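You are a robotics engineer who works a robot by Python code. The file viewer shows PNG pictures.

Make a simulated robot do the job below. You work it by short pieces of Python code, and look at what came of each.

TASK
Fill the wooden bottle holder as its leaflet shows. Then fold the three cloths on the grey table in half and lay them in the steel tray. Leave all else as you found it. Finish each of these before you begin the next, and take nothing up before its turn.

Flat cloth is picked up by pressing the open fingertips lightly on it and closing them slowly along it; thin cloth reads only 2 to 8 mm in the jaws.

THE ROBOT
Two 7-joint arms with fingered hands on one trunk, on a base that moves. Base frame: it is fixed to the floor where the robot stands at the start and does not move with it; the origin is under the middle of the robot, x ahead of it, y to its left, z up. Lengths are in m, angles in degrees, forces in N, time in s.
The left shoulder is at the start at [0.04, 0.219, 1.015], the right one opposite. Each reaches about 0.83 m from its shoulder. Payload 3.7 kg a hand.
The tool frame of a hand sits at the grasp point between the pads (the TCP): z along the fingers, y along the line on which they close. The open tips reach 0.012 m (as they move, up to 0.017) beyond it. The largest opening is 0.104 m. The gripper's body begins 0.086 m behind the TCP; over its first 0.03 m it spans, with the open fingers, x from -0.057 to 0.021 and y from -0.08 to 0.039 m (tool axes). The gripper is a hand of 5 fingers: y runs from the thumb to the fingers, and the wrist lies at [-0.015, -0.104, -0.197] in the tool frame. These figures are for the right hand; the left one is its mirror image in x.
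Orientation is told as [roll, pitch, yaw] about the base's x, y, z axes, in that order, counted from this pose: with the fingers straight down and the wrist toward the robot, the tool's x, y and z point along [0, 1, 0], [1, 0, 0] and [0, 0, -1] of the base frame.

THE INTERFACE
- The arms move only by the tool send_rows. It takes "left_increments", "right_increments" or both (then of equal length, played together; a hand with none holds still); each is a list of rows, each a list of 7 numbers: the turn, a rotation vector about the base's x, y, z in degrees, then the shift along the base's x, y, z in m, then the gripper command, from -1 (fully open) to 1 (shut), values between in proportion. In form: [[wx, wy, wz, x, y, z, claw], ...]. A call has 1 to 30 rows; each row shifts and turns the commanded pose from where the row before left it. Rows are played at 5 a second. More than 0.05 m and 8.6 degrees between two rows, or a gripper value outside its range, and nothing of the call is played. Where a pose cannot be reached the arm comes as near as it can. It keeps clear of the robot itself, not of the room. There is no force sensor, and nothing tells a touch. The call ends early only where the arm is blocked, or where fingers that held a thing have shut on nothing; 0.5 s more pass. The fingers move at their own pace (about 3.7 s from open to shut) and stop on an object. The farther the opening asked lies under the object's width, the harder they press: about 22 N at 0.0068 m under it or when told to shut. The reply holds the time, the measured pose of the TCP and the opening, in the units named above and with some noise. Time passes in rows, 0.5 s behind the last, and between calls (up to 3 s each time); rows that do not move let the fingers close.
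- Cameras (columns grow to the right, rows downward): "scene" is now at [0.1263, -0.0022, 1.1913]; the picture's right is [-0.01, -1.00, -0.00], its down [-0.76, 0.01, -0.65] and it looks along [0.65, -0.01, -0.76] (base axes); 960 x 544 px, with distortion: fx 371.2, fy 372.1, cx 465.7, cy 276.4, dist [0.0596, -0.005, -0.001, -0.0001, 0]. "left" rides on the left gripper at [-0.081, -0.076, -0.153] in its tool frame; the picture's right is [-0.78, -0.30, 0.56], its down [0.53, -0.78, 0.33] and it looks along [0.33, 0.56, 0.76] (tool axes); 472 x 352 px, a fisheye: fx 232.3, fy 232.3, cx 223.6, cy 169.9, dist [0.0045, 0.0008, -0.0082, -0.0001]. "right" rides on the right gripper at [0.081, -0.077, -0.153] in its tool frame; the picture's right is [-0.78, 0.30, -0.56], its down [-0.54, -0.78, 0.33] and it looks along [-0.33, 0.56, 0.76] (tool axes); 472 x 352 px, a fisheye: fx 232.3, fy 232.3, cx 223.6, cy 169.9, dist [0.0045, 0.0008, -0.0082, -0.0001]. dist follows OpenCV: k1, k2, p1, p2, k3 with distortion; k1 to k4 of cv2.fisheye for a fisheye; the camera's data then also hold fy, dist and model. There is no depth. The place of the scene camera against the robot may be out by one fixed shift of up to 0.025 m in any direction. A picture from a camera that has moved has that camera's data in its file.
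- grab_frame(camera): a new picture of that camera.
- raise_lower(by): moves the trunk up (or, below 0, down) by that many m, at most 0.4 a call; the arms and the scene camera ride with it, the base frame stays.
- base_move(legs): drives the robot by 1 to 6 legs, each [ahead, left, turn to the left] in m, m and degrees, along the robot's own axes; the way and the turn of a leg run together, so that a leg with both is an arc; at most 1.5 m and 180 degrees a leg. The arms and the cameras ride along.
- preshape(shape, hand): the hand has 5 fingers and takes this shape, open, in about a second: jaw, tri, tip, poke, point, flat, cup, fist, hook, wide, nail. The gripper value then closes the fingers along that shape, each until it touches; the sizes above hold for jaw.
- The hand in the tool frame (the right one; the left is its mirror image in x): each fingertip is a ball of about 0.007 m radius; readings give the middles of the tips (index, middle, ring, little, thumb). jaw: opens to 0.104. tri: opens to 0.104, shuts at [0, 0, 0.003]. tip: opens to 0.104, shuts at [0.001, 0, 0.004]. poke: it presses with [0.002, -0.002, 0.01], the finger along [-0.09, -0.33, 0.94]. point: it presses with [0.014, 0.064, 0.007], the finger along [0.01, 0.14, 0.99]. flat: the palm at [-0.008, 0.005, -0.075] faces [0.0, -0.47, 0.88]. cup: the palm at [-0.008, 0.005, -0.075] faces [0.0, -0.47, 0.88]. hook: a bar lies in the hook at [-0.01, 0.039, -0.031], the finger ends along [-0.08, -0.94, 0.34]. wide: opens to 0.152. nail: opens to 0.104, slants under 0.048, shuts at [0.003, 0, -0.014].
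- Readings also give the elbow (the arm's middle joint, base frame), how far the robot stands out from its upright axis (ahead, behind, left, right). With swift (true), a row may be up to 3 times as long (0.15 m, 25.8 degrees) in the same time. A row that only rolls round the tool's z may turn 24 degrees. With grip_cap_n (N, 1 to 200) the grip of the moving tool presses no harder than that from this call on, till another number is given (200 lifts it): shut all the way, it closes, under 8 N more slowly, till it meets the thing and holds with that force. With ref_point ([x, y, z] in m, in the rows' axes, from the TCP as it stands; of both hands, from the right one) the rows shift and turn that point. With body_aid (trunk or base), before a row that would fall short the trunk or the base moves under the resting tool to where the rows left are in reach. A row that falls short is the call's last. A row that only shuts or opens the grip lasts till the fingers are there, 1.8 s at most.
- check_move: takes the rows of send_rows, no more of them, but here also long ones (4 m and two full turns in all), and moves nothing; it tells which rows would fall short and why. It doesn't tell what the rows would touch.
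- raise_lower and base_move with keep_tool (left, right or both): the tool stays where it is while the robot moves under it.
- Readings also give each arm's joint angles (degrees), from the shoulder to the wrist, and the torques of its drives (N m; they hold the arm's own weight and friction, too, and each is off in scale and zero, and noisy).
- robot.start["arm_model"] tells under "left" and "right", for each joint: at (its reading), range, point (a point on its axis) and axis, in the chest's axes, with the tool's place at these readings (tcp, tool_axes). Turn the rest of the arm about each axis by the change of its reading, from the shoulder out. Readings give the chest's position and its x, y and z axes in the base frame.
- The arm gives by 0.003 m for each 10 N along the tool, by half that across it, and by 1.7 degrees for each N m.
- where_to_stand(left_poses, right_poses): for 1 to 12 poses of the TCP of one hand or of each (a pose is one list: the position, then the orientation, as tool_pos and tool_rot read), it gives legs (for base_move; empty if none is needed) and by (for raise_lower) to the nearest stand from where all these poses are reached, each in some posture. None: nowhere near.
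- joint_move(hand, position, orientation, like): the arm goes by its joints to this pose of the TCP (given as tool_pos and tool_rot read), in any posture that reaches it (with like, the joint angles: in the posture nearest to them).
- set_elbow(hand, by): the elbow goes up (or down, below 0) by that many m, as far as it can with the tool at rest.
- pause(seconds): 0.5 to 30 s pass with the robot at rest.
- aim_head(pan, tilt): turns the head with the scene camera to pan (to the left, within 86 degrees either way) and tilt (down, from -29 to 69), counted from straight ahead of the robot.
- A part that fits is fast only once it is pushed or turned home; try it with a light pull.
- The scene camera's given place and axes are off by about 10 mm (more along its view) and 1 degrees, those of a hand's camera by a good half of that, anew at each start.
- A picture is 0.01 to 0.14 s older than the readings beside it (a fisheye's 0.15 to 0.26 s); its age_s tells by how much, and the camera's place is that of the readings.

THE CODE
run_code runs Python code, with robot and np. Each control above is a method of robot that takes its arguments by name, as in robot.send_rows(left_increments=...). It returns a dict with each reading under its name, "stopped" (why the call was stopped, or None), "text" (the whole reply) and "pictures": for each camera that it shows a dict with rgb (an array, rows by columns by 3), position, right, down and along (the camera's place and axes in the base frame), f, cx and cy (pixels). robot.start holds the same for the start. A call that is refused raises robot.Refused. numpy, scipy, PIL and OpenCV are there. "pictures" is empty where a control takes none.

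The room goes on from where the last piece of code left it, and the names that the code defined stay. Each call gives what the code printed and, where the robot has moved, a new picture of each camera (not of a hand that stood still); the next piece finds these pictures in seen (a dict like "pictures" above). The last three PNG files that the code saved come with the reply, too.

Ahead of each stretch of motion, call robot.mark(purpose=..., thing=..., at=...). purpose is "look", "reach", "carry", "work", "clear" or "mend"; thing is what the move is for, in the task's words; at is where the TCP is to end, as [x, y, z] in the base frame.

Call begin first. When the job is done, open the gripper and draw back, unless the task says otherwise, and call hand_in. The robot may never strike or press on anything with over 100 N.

Request:
begin()

```text
The code runs in /workdir/runs/start0.
time_s: 0.0
left_tool_pos: [0.5688, 0.1633, 0.9619]
left_tool_rot: [0.2, -0.1, 0.5]
left_grip_width: 0.1037
left_shape: jaw
left_fingertips: [[-0.0059, 0.0577, 0.0034], [0.0106, 0.0586, 0.0035], [0.028, 0.0598, 0.0003], [0.043, 0.0573, -0.0192], [-0.0003, -0.0597, 0.0018]]
left_joint angles: [72.0, 20.1, -30.9, 93.4, 35.2, -113.2, 33.2]
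left_joint torques: [18.13, 1.01, 4.81, 3.15, -0.29, 0.46, 0.0]
left_elbow: [0.3319, 0.318, 0.9378]
right_tool_pos: [0.55, -0.2418, 0.9195]
right_tool_rot: [0.3, 0.3, 0.1]
right_grip_width: 0.1037
right_shape: jaw
right_fingertips: [[0.006, 0.0586, 0.0028], [-0.0103, 0.0591, 0.0038], [-0.0274, 0.0582, -0.0004], [-0.0424, 0.0576, -0.0188], [0.0, -0.0588, 0.0028]]
right_joint angles: [78.8, 47.7, -54.4, 101.0, -119.9, 92.1, -137.3]
right_joint torques: [14.18, 0.76, 6.58, 0.03, -0.6, -0.75, 0.22]
right_elbow: [0.2631, -0.443, 0.9819]
trunk travel left (down, up): [-0.252, 0.22]
robot x, y, heading: [0.0011, 0.0007, -0.6]
stands out: [0.64, 0.42, 0.39, 0.52]
chest position: [0.0021, -0.0006, 1.0142]
chest axes: [[1.0, 0.0, -0.0022], [0.0, 1.0, 0.0006], [0.0022, -0.0006, 1.0]]
head pan, tilt: [-0.8, 49.4]
at 0 s; pictures: scene, right, left
```

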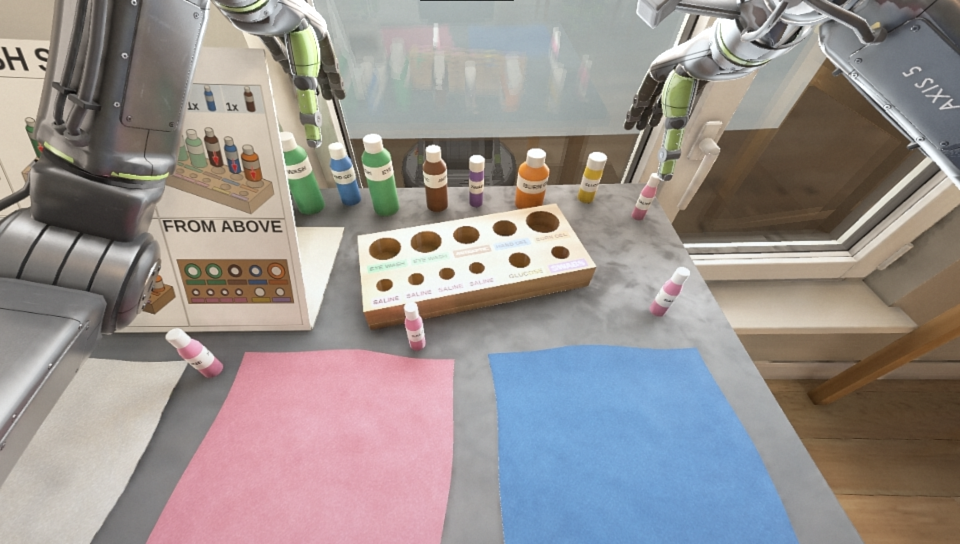

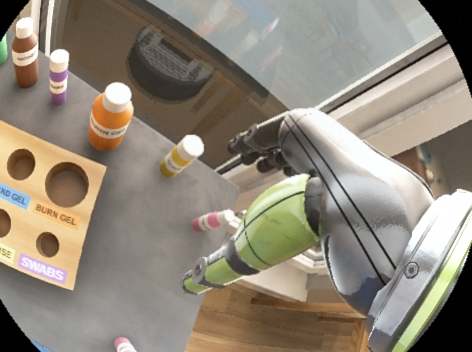

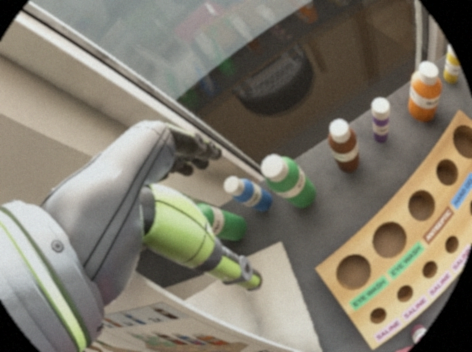

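```python
import cv2, json
from PIL import Image
print(robot.start.keys())
for k,v in robot.start.items():
    if k not in ('pictures','text'): print(k, v)
for c,p in robot.start['pictures'].items():
    print(c,{k:v for k,v in p.items() if k!='rgb'}, p['rgb'].shape)
S0=robot.start['pictures']
def crop(p,x0,y0,x1,y1,s,name):
    im=Image.fromarray(p['rgb'] if isinstance(p,dict) else p).crop((x0,y0,x1,y1))
    im=im.resize((int((x1-x0)*s),int((y1-y0)*s)),Image.LANCZOS); im.save(name)
crop(S0['scene'],0,30,360,350,3.5,'a.png')
crop(S0['scene'],270,110,720,370,3.5,'b.png')
```

```text
dict_keys(['stopped', 'text', 'time_s', 'left_tool_pos', 'left_tool_rot', 'left_grip_width', 'left_shape', 'left_fingertips', 'left_joint angles', 'left_joint torques', 'left_elbow', 'right_tool_pos', 'right_tool_rot', 'right_grip_width', 'right_shape', 'right_fingertips', 'right_joint angles', 'right_joint torques', 'right_elbow', 'trunk travel left (down, up)', 'robot x, y, heading', 'stands out', 'chest position', 'chest axes', 'head pan, tilt', 'pictures', 'arm_model'])
stopped None
time_s 0.0
left_tool_pos [0.5688, 0.1633, 0.9619]
left_tool_rot [0.2, -0.1, 0.5]
left_grip_width 0.1037
left_shape jaw
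left_fingertips [[-0.0059, 0.0577, 0.0034], [0.0106, 0.0586, 0.0035], [0.028, 0.0598, 0.0003], [0.043, 0.0573, -0.0192], [-0.0003, -0.0597, 0.0018]]
left_joint angles [72.0, 20.1, -30.9, 93.4, 35.2, -113.2, 33.2]
left_joint torques [18.13, 1.01, 4.81, 3.15, -0.29, 0.46, 0.0]
left_elbow [0.3319, 0.318, 0.9378]
right_tool_pos [0.55, -0.2418, 0.9195]
right_tool_rot [0.3, 0.3, 0.1]
right_grip_width 0.1037
right_shape jaw
right_fingertips [[0.006, 0.0586, 0.0028], [-0.0103, 0.0591, 0.0038], [-0.0274, 0.0582, -0.0004], [-0.0424, 0.0576, -0.0188], [0.0, -0.0588, 0.0028]]
right_joint angles [78.8, 47.7, -54.4, 101.0, -119.9, 92.1, -137.3]
right_joint torques [14.18, 0.76, 6.58, 0.03, -0.6, -0.75, 0.22]
right_elbow [0.2631, -0.443, 0.9819]
trunk travel left (down, up) [-0.252, 0.22]
robot x, y, heading [0.0011, 0.0007, -0.6]
stands out [0.64, 0.42, 0.39, 0.52]
chest position [0.0021, -0.0006, 1.0142]
chest axes [[1.0, 0.0, -0.0022], [0.0, 1.0, 0.0006], [0.0022, -0.0006, 1.0]]
head pan, tilt [-0.8, 49.4]
arm_model {'left': {'at': [72.02, 20.05, -30.91, 93.38, 35.16, -113.2, 33.2], 'range': [[-66.0, 170.0], [-23.0, 147.0], [-147.0, 147.0], [2.0, 144.0], [-164.0, 164.0], [-115.0, 115.0], [-172.0, 172.0]], 'point': [[0.0378, 0.1513, 0.0006], [0.0378, 0.2198, 0.0005], [0.1229, 0.2524, -0.0269], [0.33, 0.3188, -0.0756], [0.3837, 0.2781, -0.0075], [0.4588, 0.1783, 0.1475], [0.4922, 0.1787, 0.1038]], 'axis': [[0.0, -1.0, 0.0006], [0.3066, 0.0006, 0.9518], [-0.8941, -0.3427, 0.2882], [0.1226, -0.8064, -0.5786], [-0.3773, 0.5014, -0.7787], [-0.4284, -0.8399, -0.3332], [-0.606, -0.0065, 0.7954]], 'slides': [False, False, False, False, False, False, False], 'tcp': [0.5645, 0.1645, -0.0492], 'tool_axes': [[-0.0085, 1.0, 0.0017], [0.9999, 0.0085, 0.0053], [0.0053, 0.0017, -1.0]]}, 'right': {'at':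 [78.8, 47.74, -54.38, 100.98, -119.93, 92.07, -137.26], 'range': [[-66.0, 170.0], [-23.0, 147.0], [-147.0, 147.0], [2.0, 144.0], [-164.0, 164.0], [-115.0, 115.0], [-172.0, 172.0]], 'point': [[0.0378, -0.15, 0.0008], [0.0378, -0.2185, 0.0008], [0.1006, -0.2889, -0.0114], [0.2612, -0.4424, -0.0309], [0.3296, -0.3913, 0.0125], [0.4419, -0.2563, 0.1064], [0.4749, -0.2561, 0.0624]], 'axis': [[0.0, -1.0, 0.0006], [-0.1922, -0.0006, -0.9814], [0.6599, -0.7402, -0.1288], [-0.2668, -0.3911, 0.8808], [0.5638, 0.6779, 0.4718], [-0.5443, 0.7346, -0.4051], [0.6004, 0.0039, -0.7997]], 'slides': [False, False, False, False, False, False, False], 'tcp': [0.546, -0.2404, -0.091], 'tool_axes': [[-0.0021, 1.0, 0.0033], [1.0, 0.0021, -0.0017], [-0.0017, 0.0033, -1.0]]}}
scene {'position': array([ 0.1263, -0.0022,  1.1913]), 'right': array([-1.390e-02, -9.999e-01, -6.000e-04]), 'down': array([-0.7601,  0.011 , -0.6497]), 'along': array([ 0.6497, -0.0086, -0.7602]), 'f': 371.2, 'cx': 465.7, 'cy': 276.4, 'fy': 372.1, 'dist': array([ 0.0596, -0.005 , -0.001 , -0.0001,  0.    ]), 'model': 'radial', 'age_s': 0.042} (544, 960, 3)
right {'position': array([ 0.474 , -0.161 ,  1.0732]), 'right': array([ 0.3003, -0.7778,  0.5522]), 'down': array([-0.7773, -0.535 , -0.331 ]), 'along': array([ 0.5528, -0.3298, -0.7652]), 'f': 232.3, 'cx': 223.6, 'cy': 169.9, 'fy': 232.3, 'dist': array([ 0.0045,  0.0008, -0.0082, -0.0001]), 'model': 'fisheye', 'age_s': 0.18} (352, 472, 3)
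left {'position': array([0.4929, 0.081 , 1.1149]), 'right': array([-0.2883, -0.7771, -0.5595]), 'down': array([-0.7805,  0.5292, -0.3327]), 'along': array([ 0.5547,  0.3407, -0.7592]), 'f': 232.3, 'cx': 223.6, 'cy': 169.9, 'fy': 232.3, 'dist': array([ 0.0045,  0.0008, -0.0082, -0.0001]), 'model': 'fisheye', 'age_s': 0.199} (352, 472, 3)
at 0 s; pictures: a.png, b.png
```

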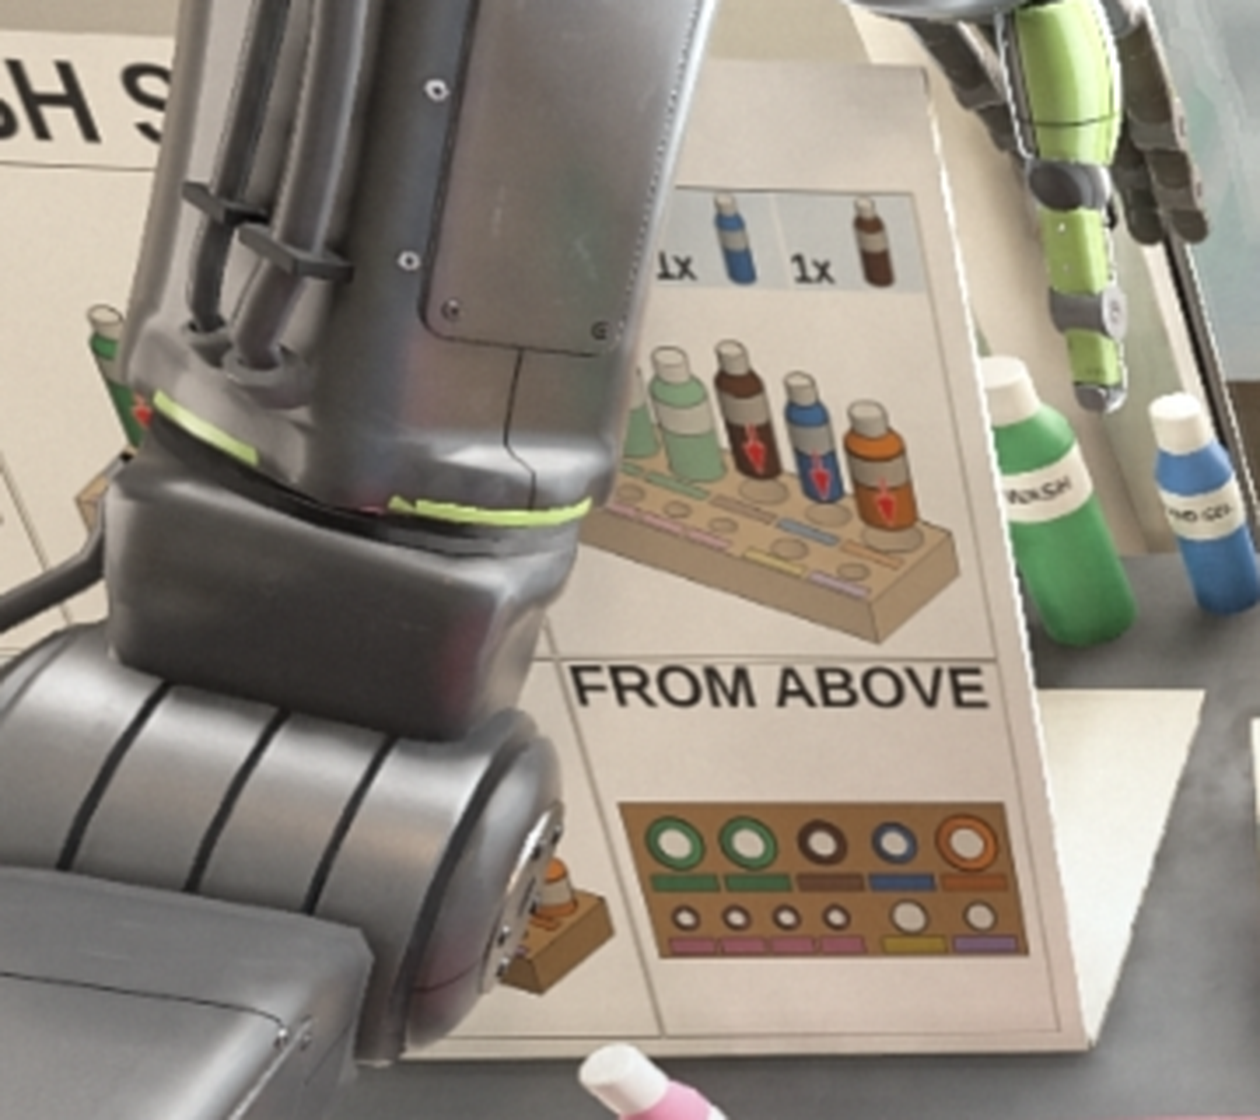

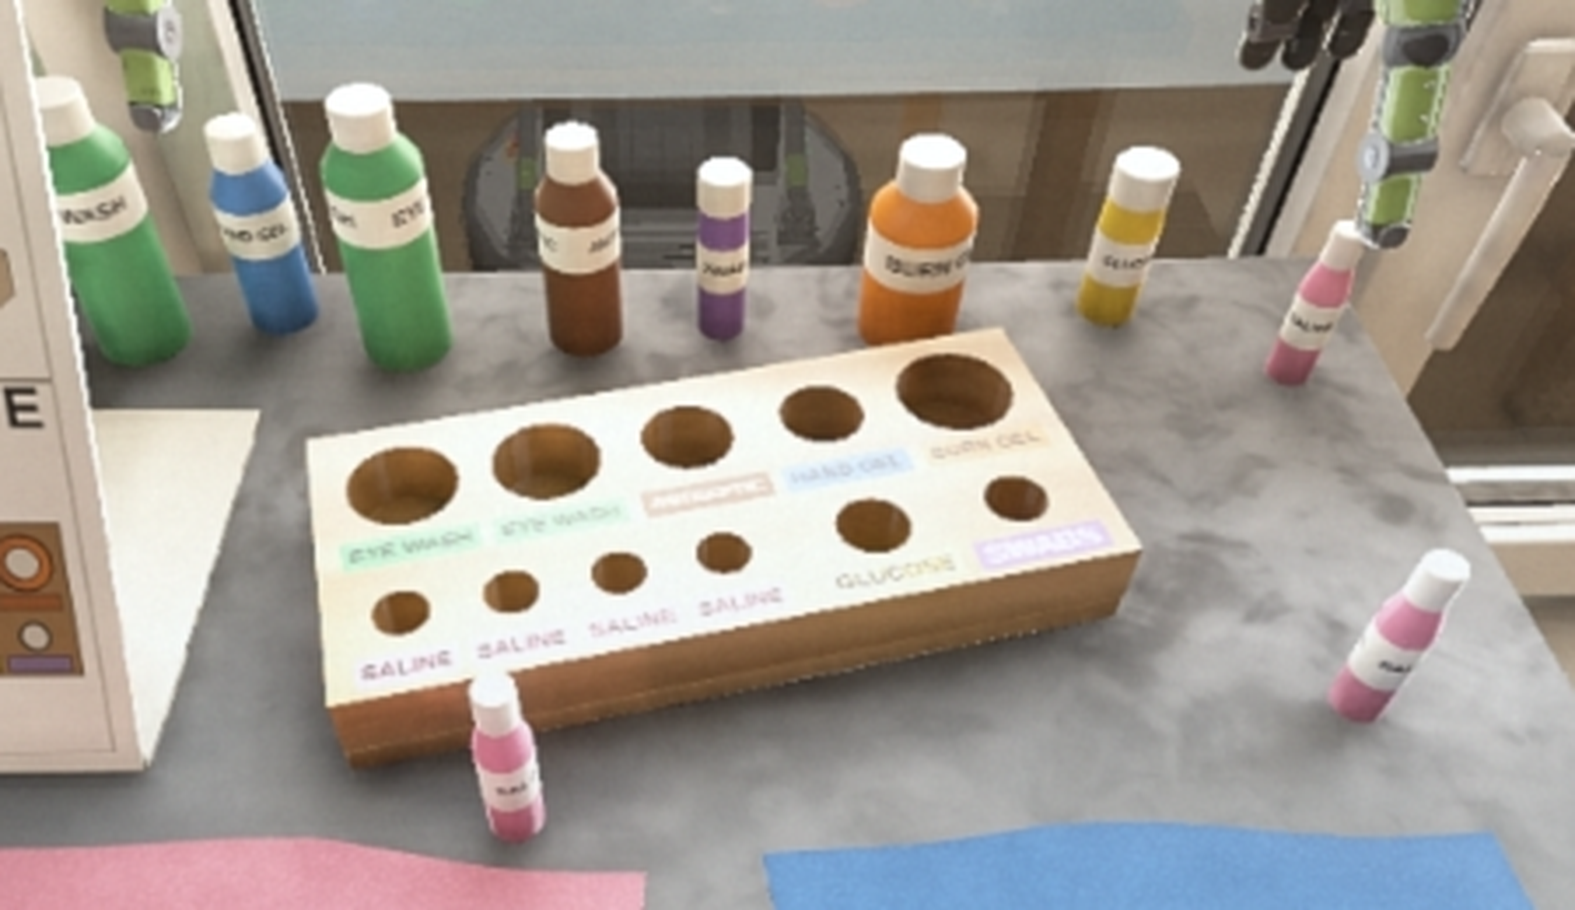

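```python
from scipy.spatial.transform import Rotation as Rot
from scipy.optimize import least_squares
def K_(p): return np.array([[p['f'],0,p['cx']],[0,p['fy'],p['cy']],[0,0,1.]])
def Rc(p): return np.array([p['right'],p['down'],p['along']]).T
def ray(p,uv):
    pt=np.array(uv,float).reshape(1,1,2)
    if p['model']=='fisheye': n=cv2.fisheye.undistortPoints(pt,K_(p),np.array(p['dist'],float)).ravel()
    else: n=cv2.undistortPointsIter(pt,K_(p),np.array(p['dist'],float),None,None,(3,50,1e-9)).ravel()
    d=Rc(p)@np.array([n[0],n[1],1.]); return np.array(p['position'],float), d/np.linalg.norm(d)
def proj(p,X):
    X=np.atleast_2d(np.array(X,float)); c=(X-p['position'])@np.linalg.inv(Rc(p)).T
    if p['model']=='fisheye':
        r=np.hypot(c[:,0],c[:,1]); th=np.arctan2(r,c[:,2]); k=p['dist']
        td=th*(1+k[0]*th**2+k[1]*th**4+k[2]*th**6+k[3]*th**8)
        u=np.stack([p['f']*td*c[:,0]/r+p['cx'],p['fy']*td*c[:,1]/r+p['cy']],1)
    else:
        u=cv2.projectPoints(c.reshape(-1,1,3),np.zeros(3),np.zeros(3),K_(p),np.array(p['dist'],float))[0].reshape(-1,2)
    return u[0] if len(u)==1 else u
def onz(p,uv,z):
    o,d=ray(p,uv); return o+d*(z-o[2])/d[2]
def tri(obs):
    A=np.zeros((3,3));b=np.zeros(3);rs=[ray(p,uv) for p,uv in obs]
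    for o,d in rs:
        M=np.eye(3)-np.outer(d,d);A+=M;b+=M@o
    X=np.linalg.solve(A,b)
    return X,[round(float(np.linalg.norm(np.cross(X-o,d))),4) for o,d in rs]
np.set_printoptions(precision=4,suppress=True)
def gcrop(p,x0,y0,x1,y1,s,name,step=10,pts=None):
    im=Image.fromarray(p['rgb'] if isinstance(p,dict) else p).crop((x0,y0,x1,y1))
    im=np.array(im.resize((int((x1-x0)*s),int((y1-y0)*s)),Image.BICUBIC)).copy()
    if step:
        for x in range((x0//step+1)*step,x1,step):
            X=int((x+.5-x0)*s); cv2.line(im,(X,0),(X,8),(255,255,0),1)
            if x%(2*step)==0: cv2.putText(im,str(x),(X-14,22),0,0.45,(255,0,0),1)
        for y in range((y0//step+1)*step,y1,step):
            Y=int((y+.5-y0)*s); cv2.line(im,(0,Y),(8,Y),(255,255,0),1)
            if y%(2*step)==0: cv2.putText(im,str(y),(10,Y+4),0,0.45,(255,0,0),1)
    if pts is not None:
        for u in np.atleast_2d(pts):
            cv2.circle(im,(int((u[0]+.5-x0)*s),int((u[1]+.5-y0)*s)),2,(255,0,0),-1)
    Image.fromarray(im).save(name)
gcrop(S0['right'],0,0,472,352,3,'a.png',20)
gcrop(S0['left'],0,0,472,352,3,'b.png',20)
```

```text
at 0 s; pictures: a.png, b.png
```

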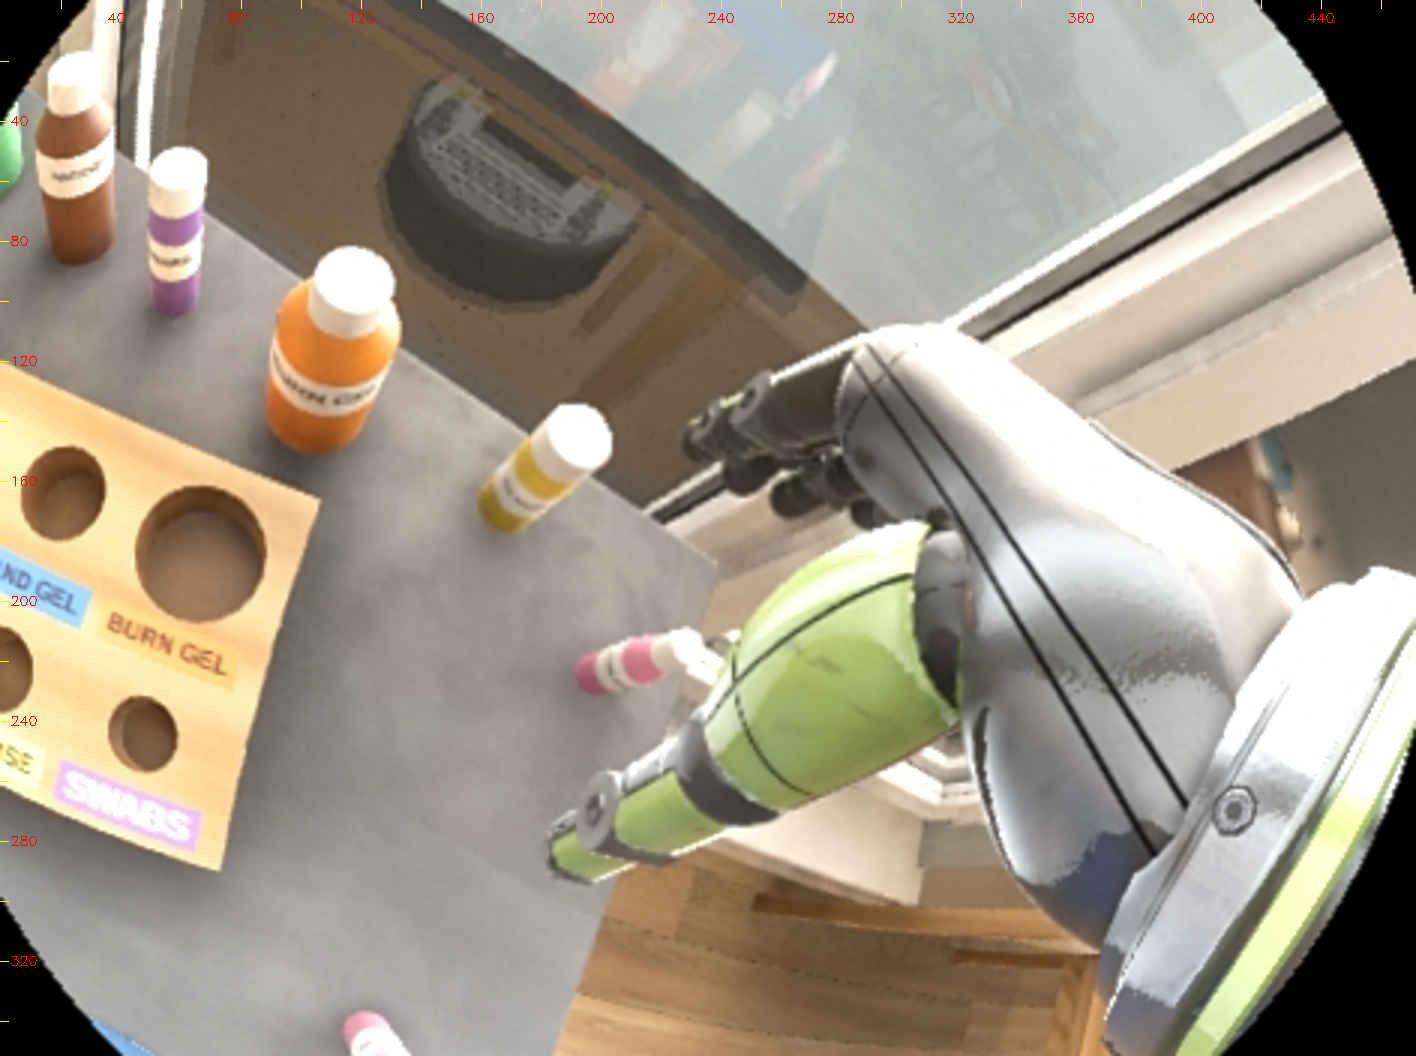

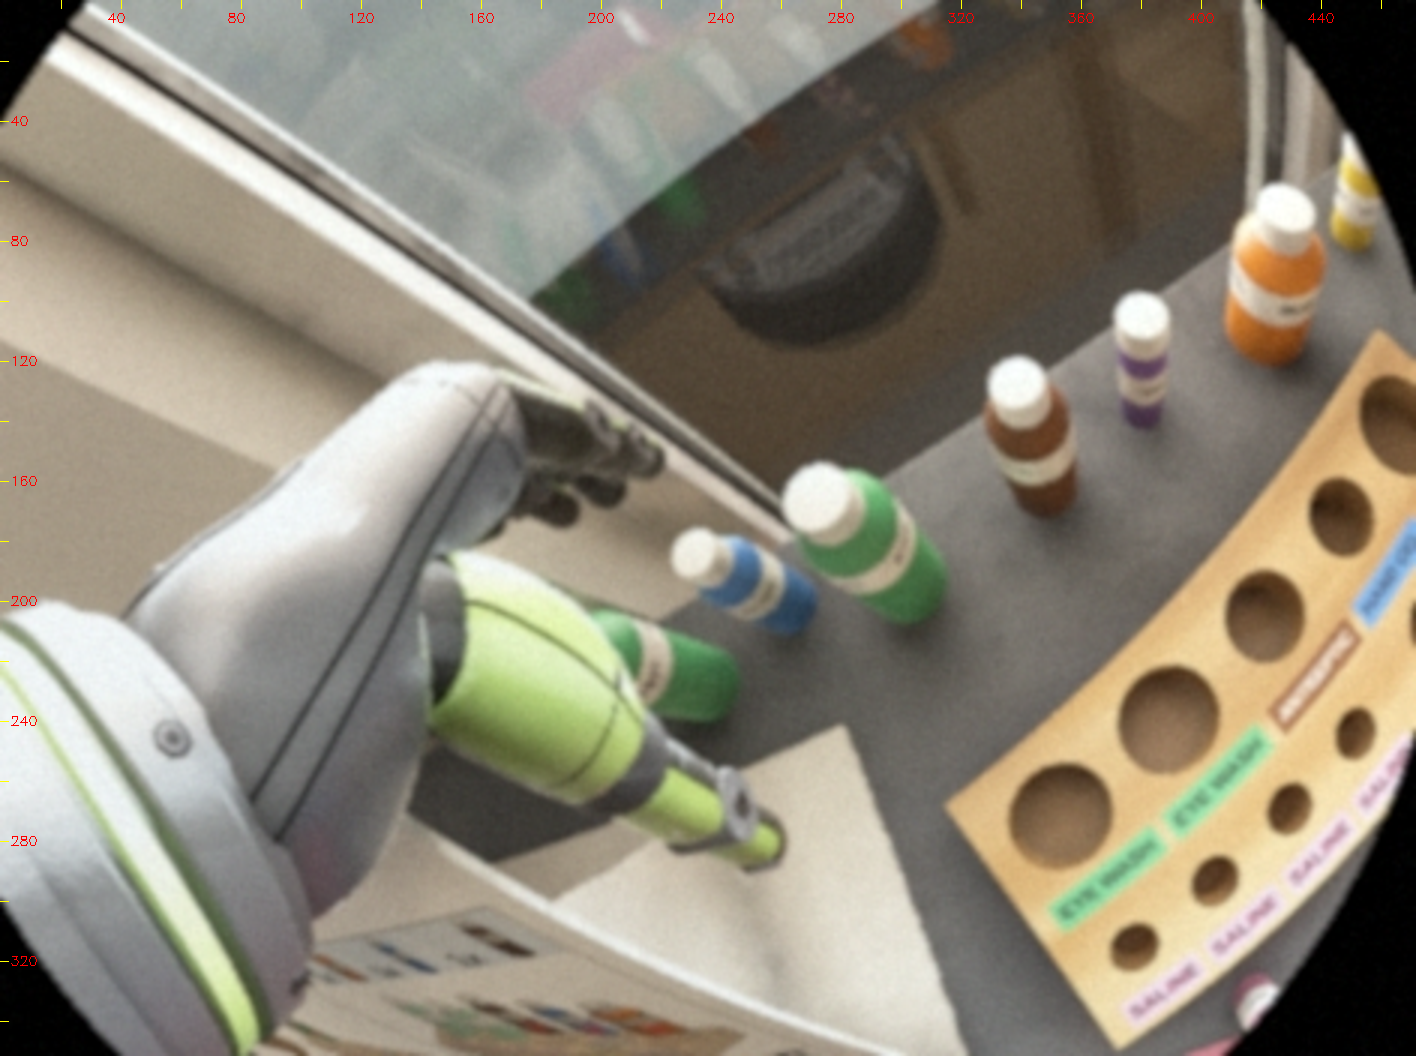

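```python
def sb(x,y): return (270+x/3.5-.5,110+y/3.5-.5)
def h3(x,y): return (x/3-.5,y/3-.5)
sc,rc,lc=S0['scene'],S0['right'],S0['left']
F={'h_e1':[(sc,sb(402,486)),(lc,h3(1061,816))],
'h_e2':[(sc,sb(546,461)),(lc,h3(1169,719))],
'h_an':[(sc,sb(687,437)),(lc,h3(1265,615))],
'h_hg':[(sc,sb(821,413)),(lc,h3(1341,516)),(rc,h3(63,493))],
'h_bg':[(sc,sb(954,391)),(rc,h3(201,553))],
'h_sw':[(sc,sb(1016,498)),(rc,h3(143,734))],
'h_s1':[(sc,sb(401,612)),(lc,h3(1135,946))],
'h_s2':[(sc,sb(511,591)),(lc,h3(1215,881))],
'h_s3':[(sc,sb(619,572)),(lc,h3(1289,808))],
'h_s4':[(sc,sb(724,552)),(lc,h3(1356,733))],
'cFL':[(sc,sb(307,439)),(lc,h3(946,805))],
'cFR':[(sc,sb(1001,328)),(lc,h3(1379,330)),(rc,h3(321,499))],
'cNR':[(sc,sb(1141,549)),(rc,h3(220,870))],
'cNL':[(sc,sb(327,707)),(lc,h3(1118,1049))],
'blue':[(sc,sb(231,126)),(lc,h3(695,555))],
'g2':[(sc,sb(358,101)),(lc,h3(817,498))],
'brown':[(sc,sb(572,135)),(lc,h3(1017,382)),(rc,h3(74,72))],
'purple':[(sc,sb(724,170)),(lc,h3(1141,314)),(rc,h3(180,169))],
'orange':[(sc,sb(932,150)),(lc,h3(1287,205)),(rc,h3(355,280))],
'yellow':[(sc,sb(1147,163)),(rc,h3(580,437))],
'leafcorner':[(sc,sb(260,410)),(lc,h3(843,725))],
'tablecorner':[(sc,sb(1325,258)),(rc,h3(718,566))],
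}
for k,o in F.items(): print(k,*tri(o))
for k in ['h_hg','cFR','brown','purple','orange']: print('hands only',k,*tri(F[k][1:]))
```

```text
h_e1 [0.4818 0.1021 0.8351] [0.0004, 0.0004]
h_e2 [0.4936 0.0485 0.836 ] [0.0007, 0.0007]
h_an [ 0.5058 -0.0057  0.8359] [0.0018, 0.0018]
h_hg [ 0.5143 -0.0581  0.8384] [0.0037, 0.0039, 0.0035]
h_bg [ 0.5213 -0.1139  0.8458] [0.0002, 0.0002]
h_sw [ 0.4624 -0.1275  0.8455] [0.001, 0.001]
h_s1 [0.4205 0.095  0.8336] [0.0002, 0.0002]
h_s2 [0.4287 0.0576 0.8346] [0.0007, 0.0007]
h_s3 [0.4372 0.0199 0.834 ] [0.0016, 0.0016]
h_s4 [ 0.4452 -0.018   0.8348] [0.0023, 0.0023]
cFL [0.5063 0.1413 0.8369] [0.001, 0.001]
cFR [ 0.5645 -0.1374  0.8385] [0.0046, 0.0038, 0.0017]
cNR [ 0.4374 -0.1669  0.8443] [0.0016, 0.0016]
cNL [0.3809 0.1145 0.8322] [0.0005, 0.0005]
blue [0.6272 0.1776 0.8989] [0.0021, 0.0021]
g2 [0.6048 0.1187 0.9232] [0.001, 0.001]
brown [0.6113 0.0387 0.9019] [0.0027, 0.0015, 0.0031]
purple [ 0.6164 -0.0229  0.8823] [0.0032, 0.0023, 0.0027]
orange [ 0.6127 -0.1082  0.8914] [0.0044, 0.0031, 0.0026]
yellow [ 0.6104 -0.1995  0.8894] [0.0, 0.0]
leafcorner [0.5635 0.1792 0.8009] [0.0015, 0.0015]
tablecorner [ 0.6507 -0.311   0.8115] [0.0032, 0.0032]
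hands only h_hg [ 0.5142 -0.0563  0.8341] [0.0027, 0.0027]
hands only cFR [ 0.5653 -0.1365  0.8334] [0.0005, 0.0005]
hands only brown [0.612  0.0398 0.8987] [0.0016, 0.0016]
hands only purple [ 0.6173 -0.0216  0.8786] [0.0012, 0.0012]
hands only orange [ 0.6138 -0.1075  0.8869] [0.0008, 0.0008]
at 0 s; pictures: none, as the robot has not moved
```

```python
for n,uv in dict(leaf_nr=(311,330),leaf_fr=(344,227),leaf_nl=(120,333),pinkFL=(245,352),pinkFR=(454,360),blueFL=(489,354),blueFR=(697,349),greyFR=(187,362),tabR=(862,543),p1=(211,372),p2=(417,345),p3=(658,311),p4=(638,215),g1=(310,206),g2=(386,208),blue=(351,199)).items():
    print(n,onz(sc,uv,0.80))
o,d=ray(sc,(264,49)); 
for y in (0.17,0.18,0.19): print(o+d*(y-o[1])/d[1])
o,d=ray(sc,(0,39)); print(o+d*(0.47-o[0])/d[0])
print(tri([(sc,(264,49)),(lc,h3(900,1056))]))
import inspect
print([m for m in dir(robot) if not m.startswith('_')])
```

```text
leaf_nr [0.3773 0.1837 0.8   ]
leaf_fr [0.5639 0.1807 0.8   ]
leaf_nl [0.3785 0.4025 0.8   ]
pinkFL [0.3491 0.251  0.8   ]
pinkFR [0.3336 0.0087 0.8   ]
blueFL [ 0.3407 -0.0323  0.8   ]
blueFR [ 0.3456 -0.2745  0.8   ]
greyFR [0.3382 0.3095 0.8   ]
tabR [ 0.1681 -0.3281  0.8   ]
p1 [0.3251 0.2783 0.8   ]
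p2 [0.3539 0.0531 0.8   ]
p3 [ 0.3996 -0.2492  0.8   ]
p4 [ 0.5845 -0.2819  0.8   ]
g1 [0.6148 0.245  0.8   ]
g2 [0.6093 0.1217 0.8   ]
blue [0.6329 0.1825 0.8   ]
[0.5    0.17   1.0637]
[0.5217 0.18   1.0563]
[0.5434 0.19   1.0489]
[0.47   0.3502 1.0739]
(array([0.4687, 0.1293, 1.0653]), [0.0267, 0.0267])
['Refused', 'start']
at 0 s; pictures: none, as the robot has not moved
```

```python
def plane(p,a,b):
    o,d1=ray(p,a);_,d2=ray(p,b);n=np.cross(d1,d2);n/=np.linalg.norm(n);return n,n@o
n,c=plane(lc,h3(440,850),h3(900,1054))
for uv in [(264,49),(280,150),(296,240),(311,330)]:
    o,d=ray(sc,uv);print(uv,o+d*(c-n@o)/(n@d))
n,c=plane(sc,(264,49),(311,330))
for uv in [(410,818),(440,850),(650,960),(900,1054)]:
    o,d=ray(lc,h3(*uv));print(uv,o+d*(c-n@o)/(n@d))
gcrop(S0['scene'],150,0,400,200,5,'a.png',10)
gcrop(S0['left'],60,220,340,352,5,'b.png',10)
```

```text
(264, 49) [0.5302 0.1839 1.0534]
(280, 150) [0.4882 0.1879 0.9748]
(296, 240) [0.4405 0.1881 0.8908]
(311, 330) [0.3834 0.1883 0.7905]
(410, 818) [0.5254 0.1857 1.0378]
(440, 850) [0.519  0.1843 1.0333]
(650, 960) [0.4902 0.1855 0.9803]
(900, 1054) [0.4197 0.1872 0.8554]
at 0 s; pictures: a.png, b.png
```

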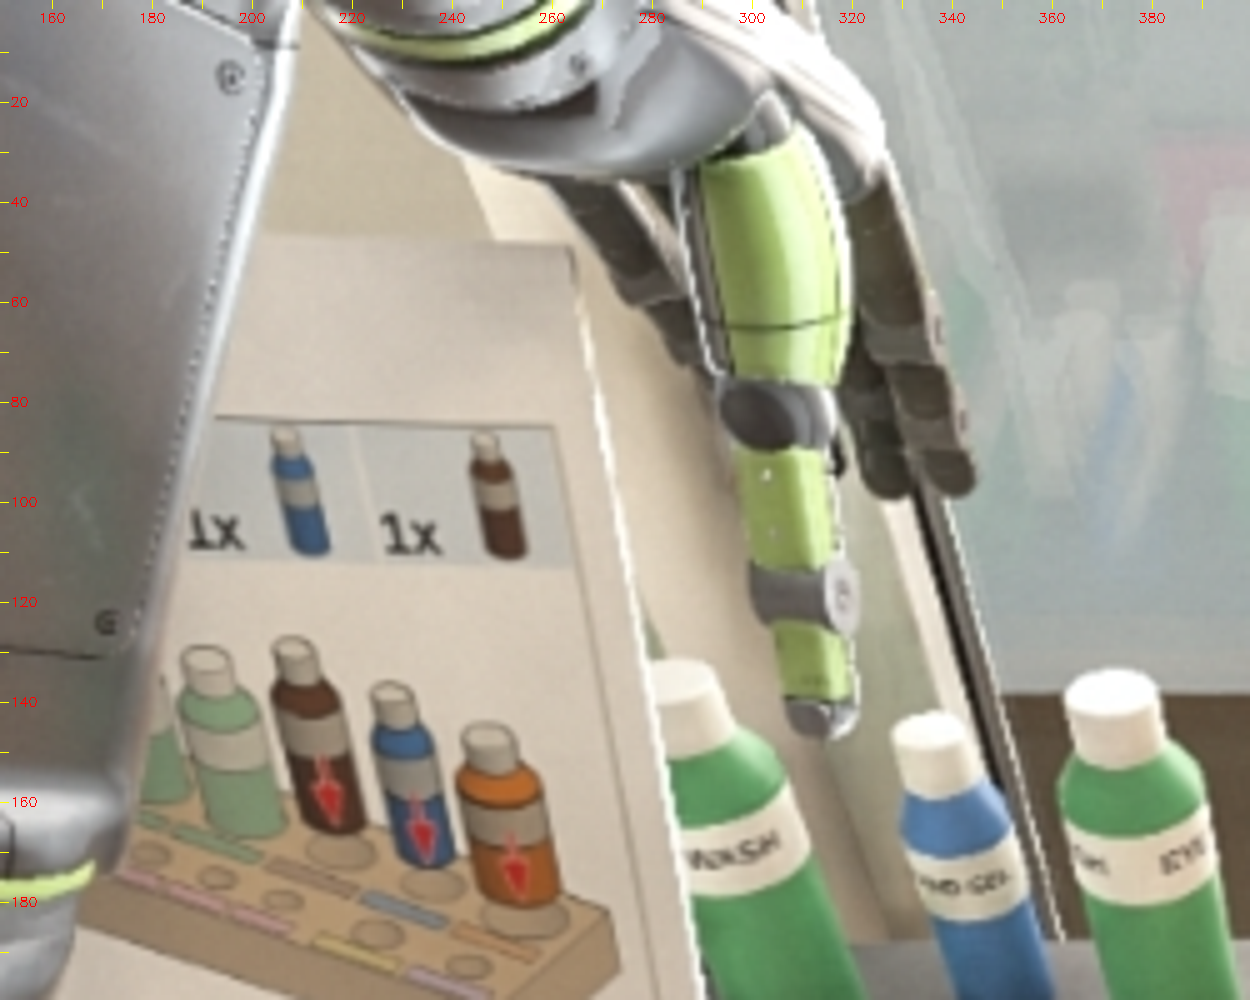

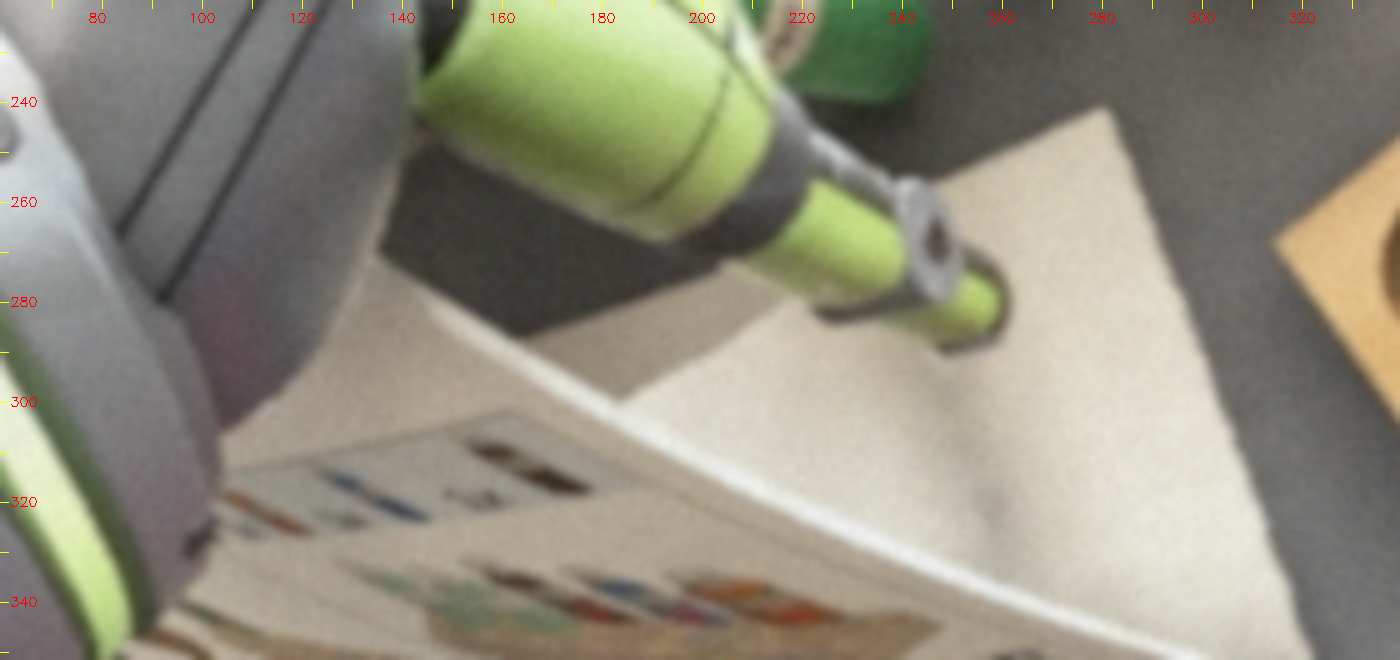

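```python
AM=robot.start['arm_model']
R0=np.array([[0,1,0],[1,0,0],[0,0,-1.]]).T
def rpy2R(r): return Rot.from_euler('xyz',r,degrees=True).as_matrix()@R0
def R2rpy(R): return Rot.from_matrix(R@R0.T).as_euler('xyz',degrees=True)
def fk(h,q,chest=np.array([0.0021,-0.0006,1.0142]),CR=np.eye(3)):
    m=AM[h];R=np.eye(3);t=np.zeros(3);P=[]
    for i in range(7):
        p=np.array(m['point'][i]);a=np.array(m['axis'][i]);a=a/np.linalg.norm(a)
        P.append(R@p+t)
        Ri=Rot.from_rotvec(a*np.radians(q[i]-m['at'][i])).as_matrix()
        t=t+R@(p-Ri@p);R=R@Ri
    tcp=R@np.array(m['tcp'])+t;TR=R@np.array(m['tool_axes']).T
    return CR@tcp+chest,CR@TR,np.array(P)@CR.T+chest
def ik(h,pos,R,q0,chest=np.array([0.0021,-0.0006,1.0142]),CR=np.eye(3),elz=None,w=1e-4):
    rg=np.array(AM[h]['range']);q0=np.clip(q0,rg[:,0]+1.1,rg[:,1]-1.1)
    def f(q):
        t,TR,P=fk(h,q,chest,CR)
        r=[(t-pos)*10,Rot.from_matrix(TR@R.T).as_rotvec()*2,(q-q0)*w]
        if elz is not None: r.append([(P[3][2]-elz)*1])
        return np.concatenate(r)
    s=least_squares(f,q0,bounds=(rg[:,0]+1,rg[:,1]-1))
    t,TR,P=fk(h,s.x,chest,CR)
    return s.x,np.linalg.norm(t-pos),np.degrees(np.linalg.norm(Rot.from_matrix(TR@R.T).as_rotvec())),P
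qL=np.array(robot.start['left_joint angles']);qR=np.array(robot.start['right_joint angles'])
print(fk('left',qL))
for ez in (0.95,1.0,1.05,1.1,1.15,1.2,1.25):
    q,e,a,P=ik('left',np.array([0.55,0.10,1.0]),rpy2R([0,0,0]),qL,elz=ez)
    print(ez,q.round(0),round(e,4),round(a,1),P[3],P[5],proj(sc,P[3]),proj(sc,P[5]))
print(robot.check_move(left_increments=[[0,0,0,0,-0.04,0.01,-1],[0,0,0,-0.02,-0.03,0.03,-1]])['text'])
```

```text
(array([0.5665, 0.1642, 0.9649]), array([[-0.0086,  0.9999,  0.0049],
       [ 1.    ,  0.0086,  0.0016],
       [ 0.0016,  0.0049, -1.    ]]), array([[0.0399, 0.1507, 1.0148],
       [0.0399, 0.2192, 1.0147],
       [0.125 , 0.2519, 0.9873],
       [0.332 , 0.3185, 0.9385],
       [0.3857, 0.2778, 1.0066],
       [0.4609, 0.178 , 1.1616],
       [0.4943, 0.1784, 1.1179]]))
0.95 [  82.   17.  -42.   91.   43. -114.   45.] 0.0004 0.2 [0.3467 0.2979 0.9888] [0.4453 0.1156 1.1966] [ 61.4584 232.3198] [ 219.8388 -217.1613]
1.0 [  84.   19.  -45.   91.   47. -112.   47.] 0.0 0.0 [0.3448 0.3074 0.9999] [0.4455 0.115  1.1972] [ 31.4885 222.5977] [ 220.4864 -219.3437]
1.05 [  95.   26.  -62.   91.   61. -102.   55.] 0.0 0.0 [0.3311 0.3415 1.0497] [0.4455 0.1151 1.1972] [-133.3339  171.7288] [ 220.461 -219.344]
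1.1 [106.  29. -79.  91.  72. -91.  60.] 0.0 0.0 [0.3129 0.358  1.0996] [0.4455 0.1151 1.1972] [-364.1854   95.3609] [ 220.4466 -219.3455]
1.15 [119.  30. -96.  91.  83. -80.  62.] 0.0 0.0 [0.291  0.3599 1.1495] [0.4455 0.1151 1.1972] [-695.5923  -26.7572] [ 220.4399 -219.3466]
1.2 [ 131.   27. -114.   91.   93.  -68.   63.] 0.0 0.0 [0.2651 0.3465 1.1993] [0.4455 0.1151 1.1972] [250.4424 203.2527] [ 220.4401 -219.3459]
1.25 [ 143.   20. -133.   91.  108.  -54.   59.] 0.0 0.0 [0.2338 0.3116 1.249 ] [0.4455 0.1151 1.1972] [1018896.1497  374937.324 ] [ 220.4509 -219.3423]
every row is in reach
left fingertips at the last pose, as now bent (base frame): [[0.606, 0.088, 1.0], [0.607, 0.105, 0.999], [0.607, 0.122, 1.003], [0.604, 0.137, 1.022], [0.489, 0.093, 1.001]]
at 0 s; pictures: scene
```

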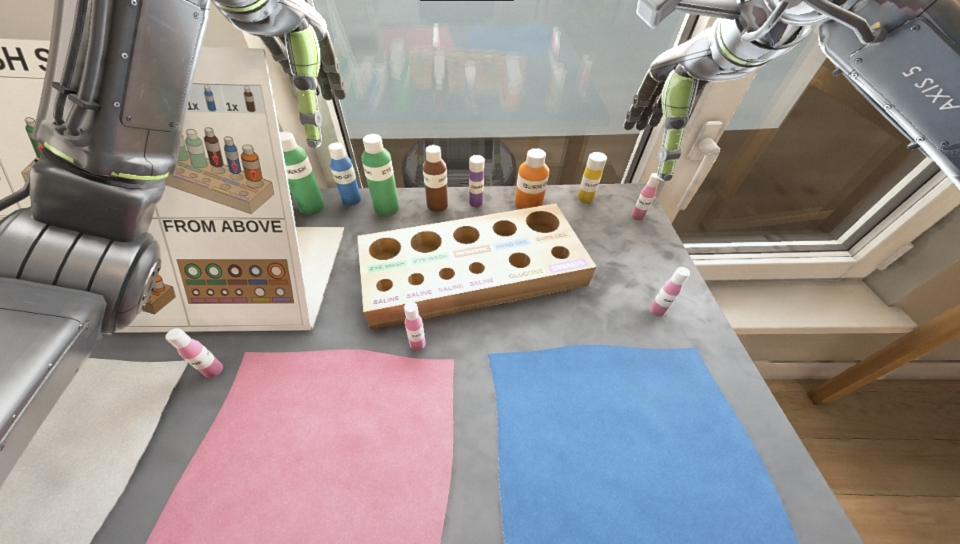

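```python
ST=dict(robot.start); LOG=[]
def upd(r):
    for k,v in r.items():
        if k!='pictures': ST[k]=v
    if r.get('stopped'): print('STOPPED:',r['stopped'])
    return r
def pos(h): return np.array(ST[h+'_tool_pos'],float)
def rot(h): return rpy2R(ST[h+'_tool_rot'])
def show(*hs):
    for h in hs or ('left','right'):
        print(h,'pos',ST[h+'_tool_pos'],'rot',ST[h+'_tool_rot'],'w',ST[h+'_grip_width'],'q',ST[h+'_joint angles'],'el',ST[h+'_elbow'])
    print('t',ST['time_s'],'base',ST['robot x, y, heading'],'chest',ST['chest position'])
def snap(c,tag=None):
    r=robot.grab_frame(camera=c);upd(r);p=dict(r['pictures'][c]);p['st']=dict(ST);p['cam']=c
    if tag: PIC[tag]=p
    return p
PIC={}
for c in S0:
    p=dict(S0[c]);p['st']=dict(robot.start);p['cam']=c;PIC['0'+c[0]]=p
robot.mark(purpose='look',thing='leaflet',at=[0.565,0.105,1.0])
r=upd(robot.send_rows(left_increments=[[0,0,0,0,-0.012,0.002,-1],[0,0,0,0,-0.02,0.008,-1],[0,0,0,-0.002,-0.017,0.016,-1],[0,0,0,-0.002,-0.009,0.012,-1]]))
show('left')
r=upd(robot.set_elbow(hand='left',by=0.2));print(r['text'])
r=upd(robot.aim_head(pan=38,tilt=40));show('left')
```

```text
left pos [0.5635, 0.1054, 1.0008] rot [0.1, -0.1, 0.4] w 0.1037 q [84.8, 18.1, -44.2, 88.1, 45.2, -111.4, 44.6] el [0.346, 0.3041, 0.9988]
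t 1.9 base [0.0011, 0.0007, -0.6] chest [0.0023, -0.0008, 1.0126]
time_s: 3.9
left_tool_pos: [0.5631, 0.1055, 1.0012]
left_tool_rot: [0.4, 0.0, 0.4]
left_grip_width: 0.1037
left_shape: jaw
left_fingertips: [[-0.0059, 0.0577, 0.0034], [0.0106, 0.0586, 0.0035], [0.028, 0.0598, 0.0003], [0.043, 0.0573, -0.0192], [-0.0003, -0.0597, 0.0018]]
left_joint angles: [131.2, 26.2, -115.7, 88.1, 94.6, -66.8, 60.3]
left_joint torques: [15.34, -0.58, 6.15, -2.82, -0.55, 0.24, -0.07]
left_elbow: [0.2661, 0.3428, 1.2009]
right_tool_pos: [0.5497, -0.2423, 0.9199]
right_tool_rot: [0.3, 0.4, 0.1]
right_grip_width: 0.1037
right_shape: jaw
right_fingertips: [[0.006, 0.0586, 0.0028], [-0.0103, 0.0591, 0.0038], [-0.0274, 0.0582, -0.0004], [-0.0424, 0.0576, -0.0188], [0.0, -0.0588, 0.0028]]
right_joint angles: [78.8, 47.7, -54.4, 100.8, -119.9, 92.0, -137.3]
right_joint torques: [13.66, 0.76, 6.64, -0.02, -0.58, -0.83, 0.21]
right_elbow: [0.2628, -0.4429, 0.9821]
trunk travel left (down, up): [-0.252, 0.22]
robot x, y, heading: [0.0011, 0.0007, -0.6]
stands out: [0.64, 0.42, 0.42, 0.52]
chest position: [0.0016, -0.001, 1.0144]
chest axes: [[1.0, 0.0, -0.0015], [0.0, 1.0, 0.0011], [0.0015, -0.0011, 1.0]]
head pan, tilt: [-0.8, 49.4]
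left pos [0.5634, 0.1061, 1.0005] rot [0.4, 0.0, 0.4] w 0.1037 q [131.0, 26.3, -115.5, 88.1, 94.4, -66.9, 60.3] el [0.2661, 0.3431, 1.1999]
t 5.4 base [0.0011, 0.0007, -0.6] chest [0.002, -0.0006, 1.0144]
at 5 s; pictures: scene, left
```

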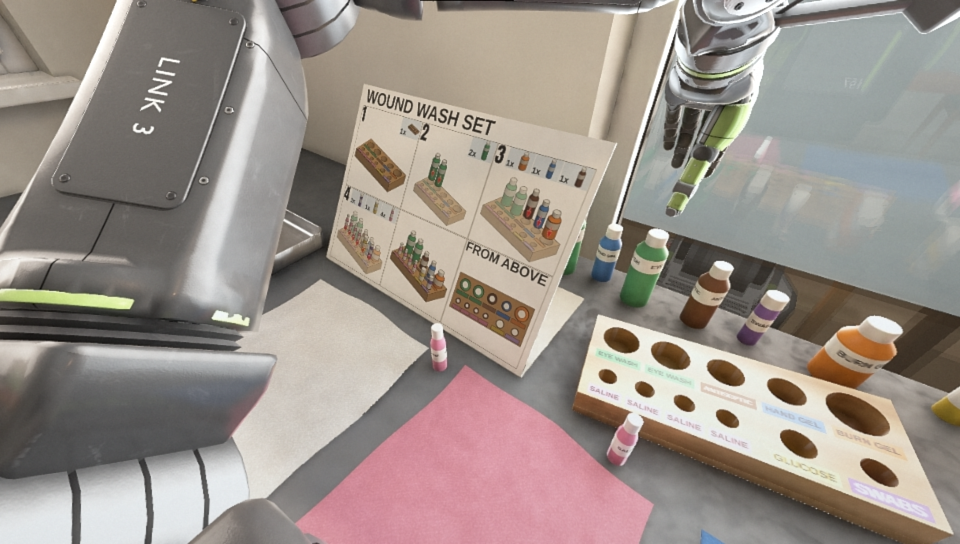

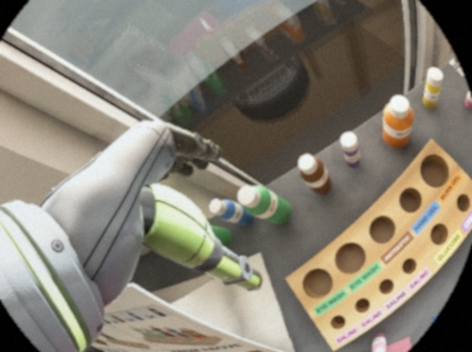

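```python
def snapavg(c,tag,n=4):
    ps=[snap(c) for _ in range(n)]
    p=dict(ps[-1]);p['rgb']=np.mean([q['rgb'].astype(float) for q in ps],0).round().astype(np.uint8)
    for k in ('position','right','down','along'): p[k]=np.mean([q[k] for q in ps],0)
    PIC[tag]=p;return p
p=snapavg('scene','1s');snapavg('left','1l')
print({k:v for k,v in p.items() if k not in('rgb','st')})
src=np.float32([[364,84],[617,142],[521,376],[327,257]])
H=cv2.getPerspectiveTransform(src,np.float32([[20,20],[1520,20],[1520,1120],[20,1120]]))
Image.fromarray(cv2.warpPerspective(p['rgb'],H,(1540,1140),flags=cv2.INTER_LANCZOS4)).save('a.png')
print(onz(p,(327,257),.8),onz(p,(521,376),.8),onz(p,(321,280),.8),onz(p,(427,345),.8),onz(p,(322,240),.81))
```

```text
{'position': array([0.1135, 0.0703, 1.2095]), 'right': array([ 0.615 , -0.7885, -0.0017]), 'down': array([-0.5092, -0.3955, -0.7644]), 'along': array([ 0.602 ,  0.471 , -0.6448]), 'f': 371.2, 'cx': 465.7, 'cy': 276.4, 'fy': 372.1, 'dist': array([ 0.0596, -0.005 , -0.001 , -0.0001,  0.    ]), 'model': 'radial', 'age_s': 0.048, 'cam': 'scene'}
[0.3846 0.6009 0.8   ] [0.3825 0.1903 0.8   ] [0.3394 0.5554 0.8   ] [0.3452 0.3207 0.8   ] [0.4046 0.639  0.81  ]
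at 5 s; pictures: a.png
```

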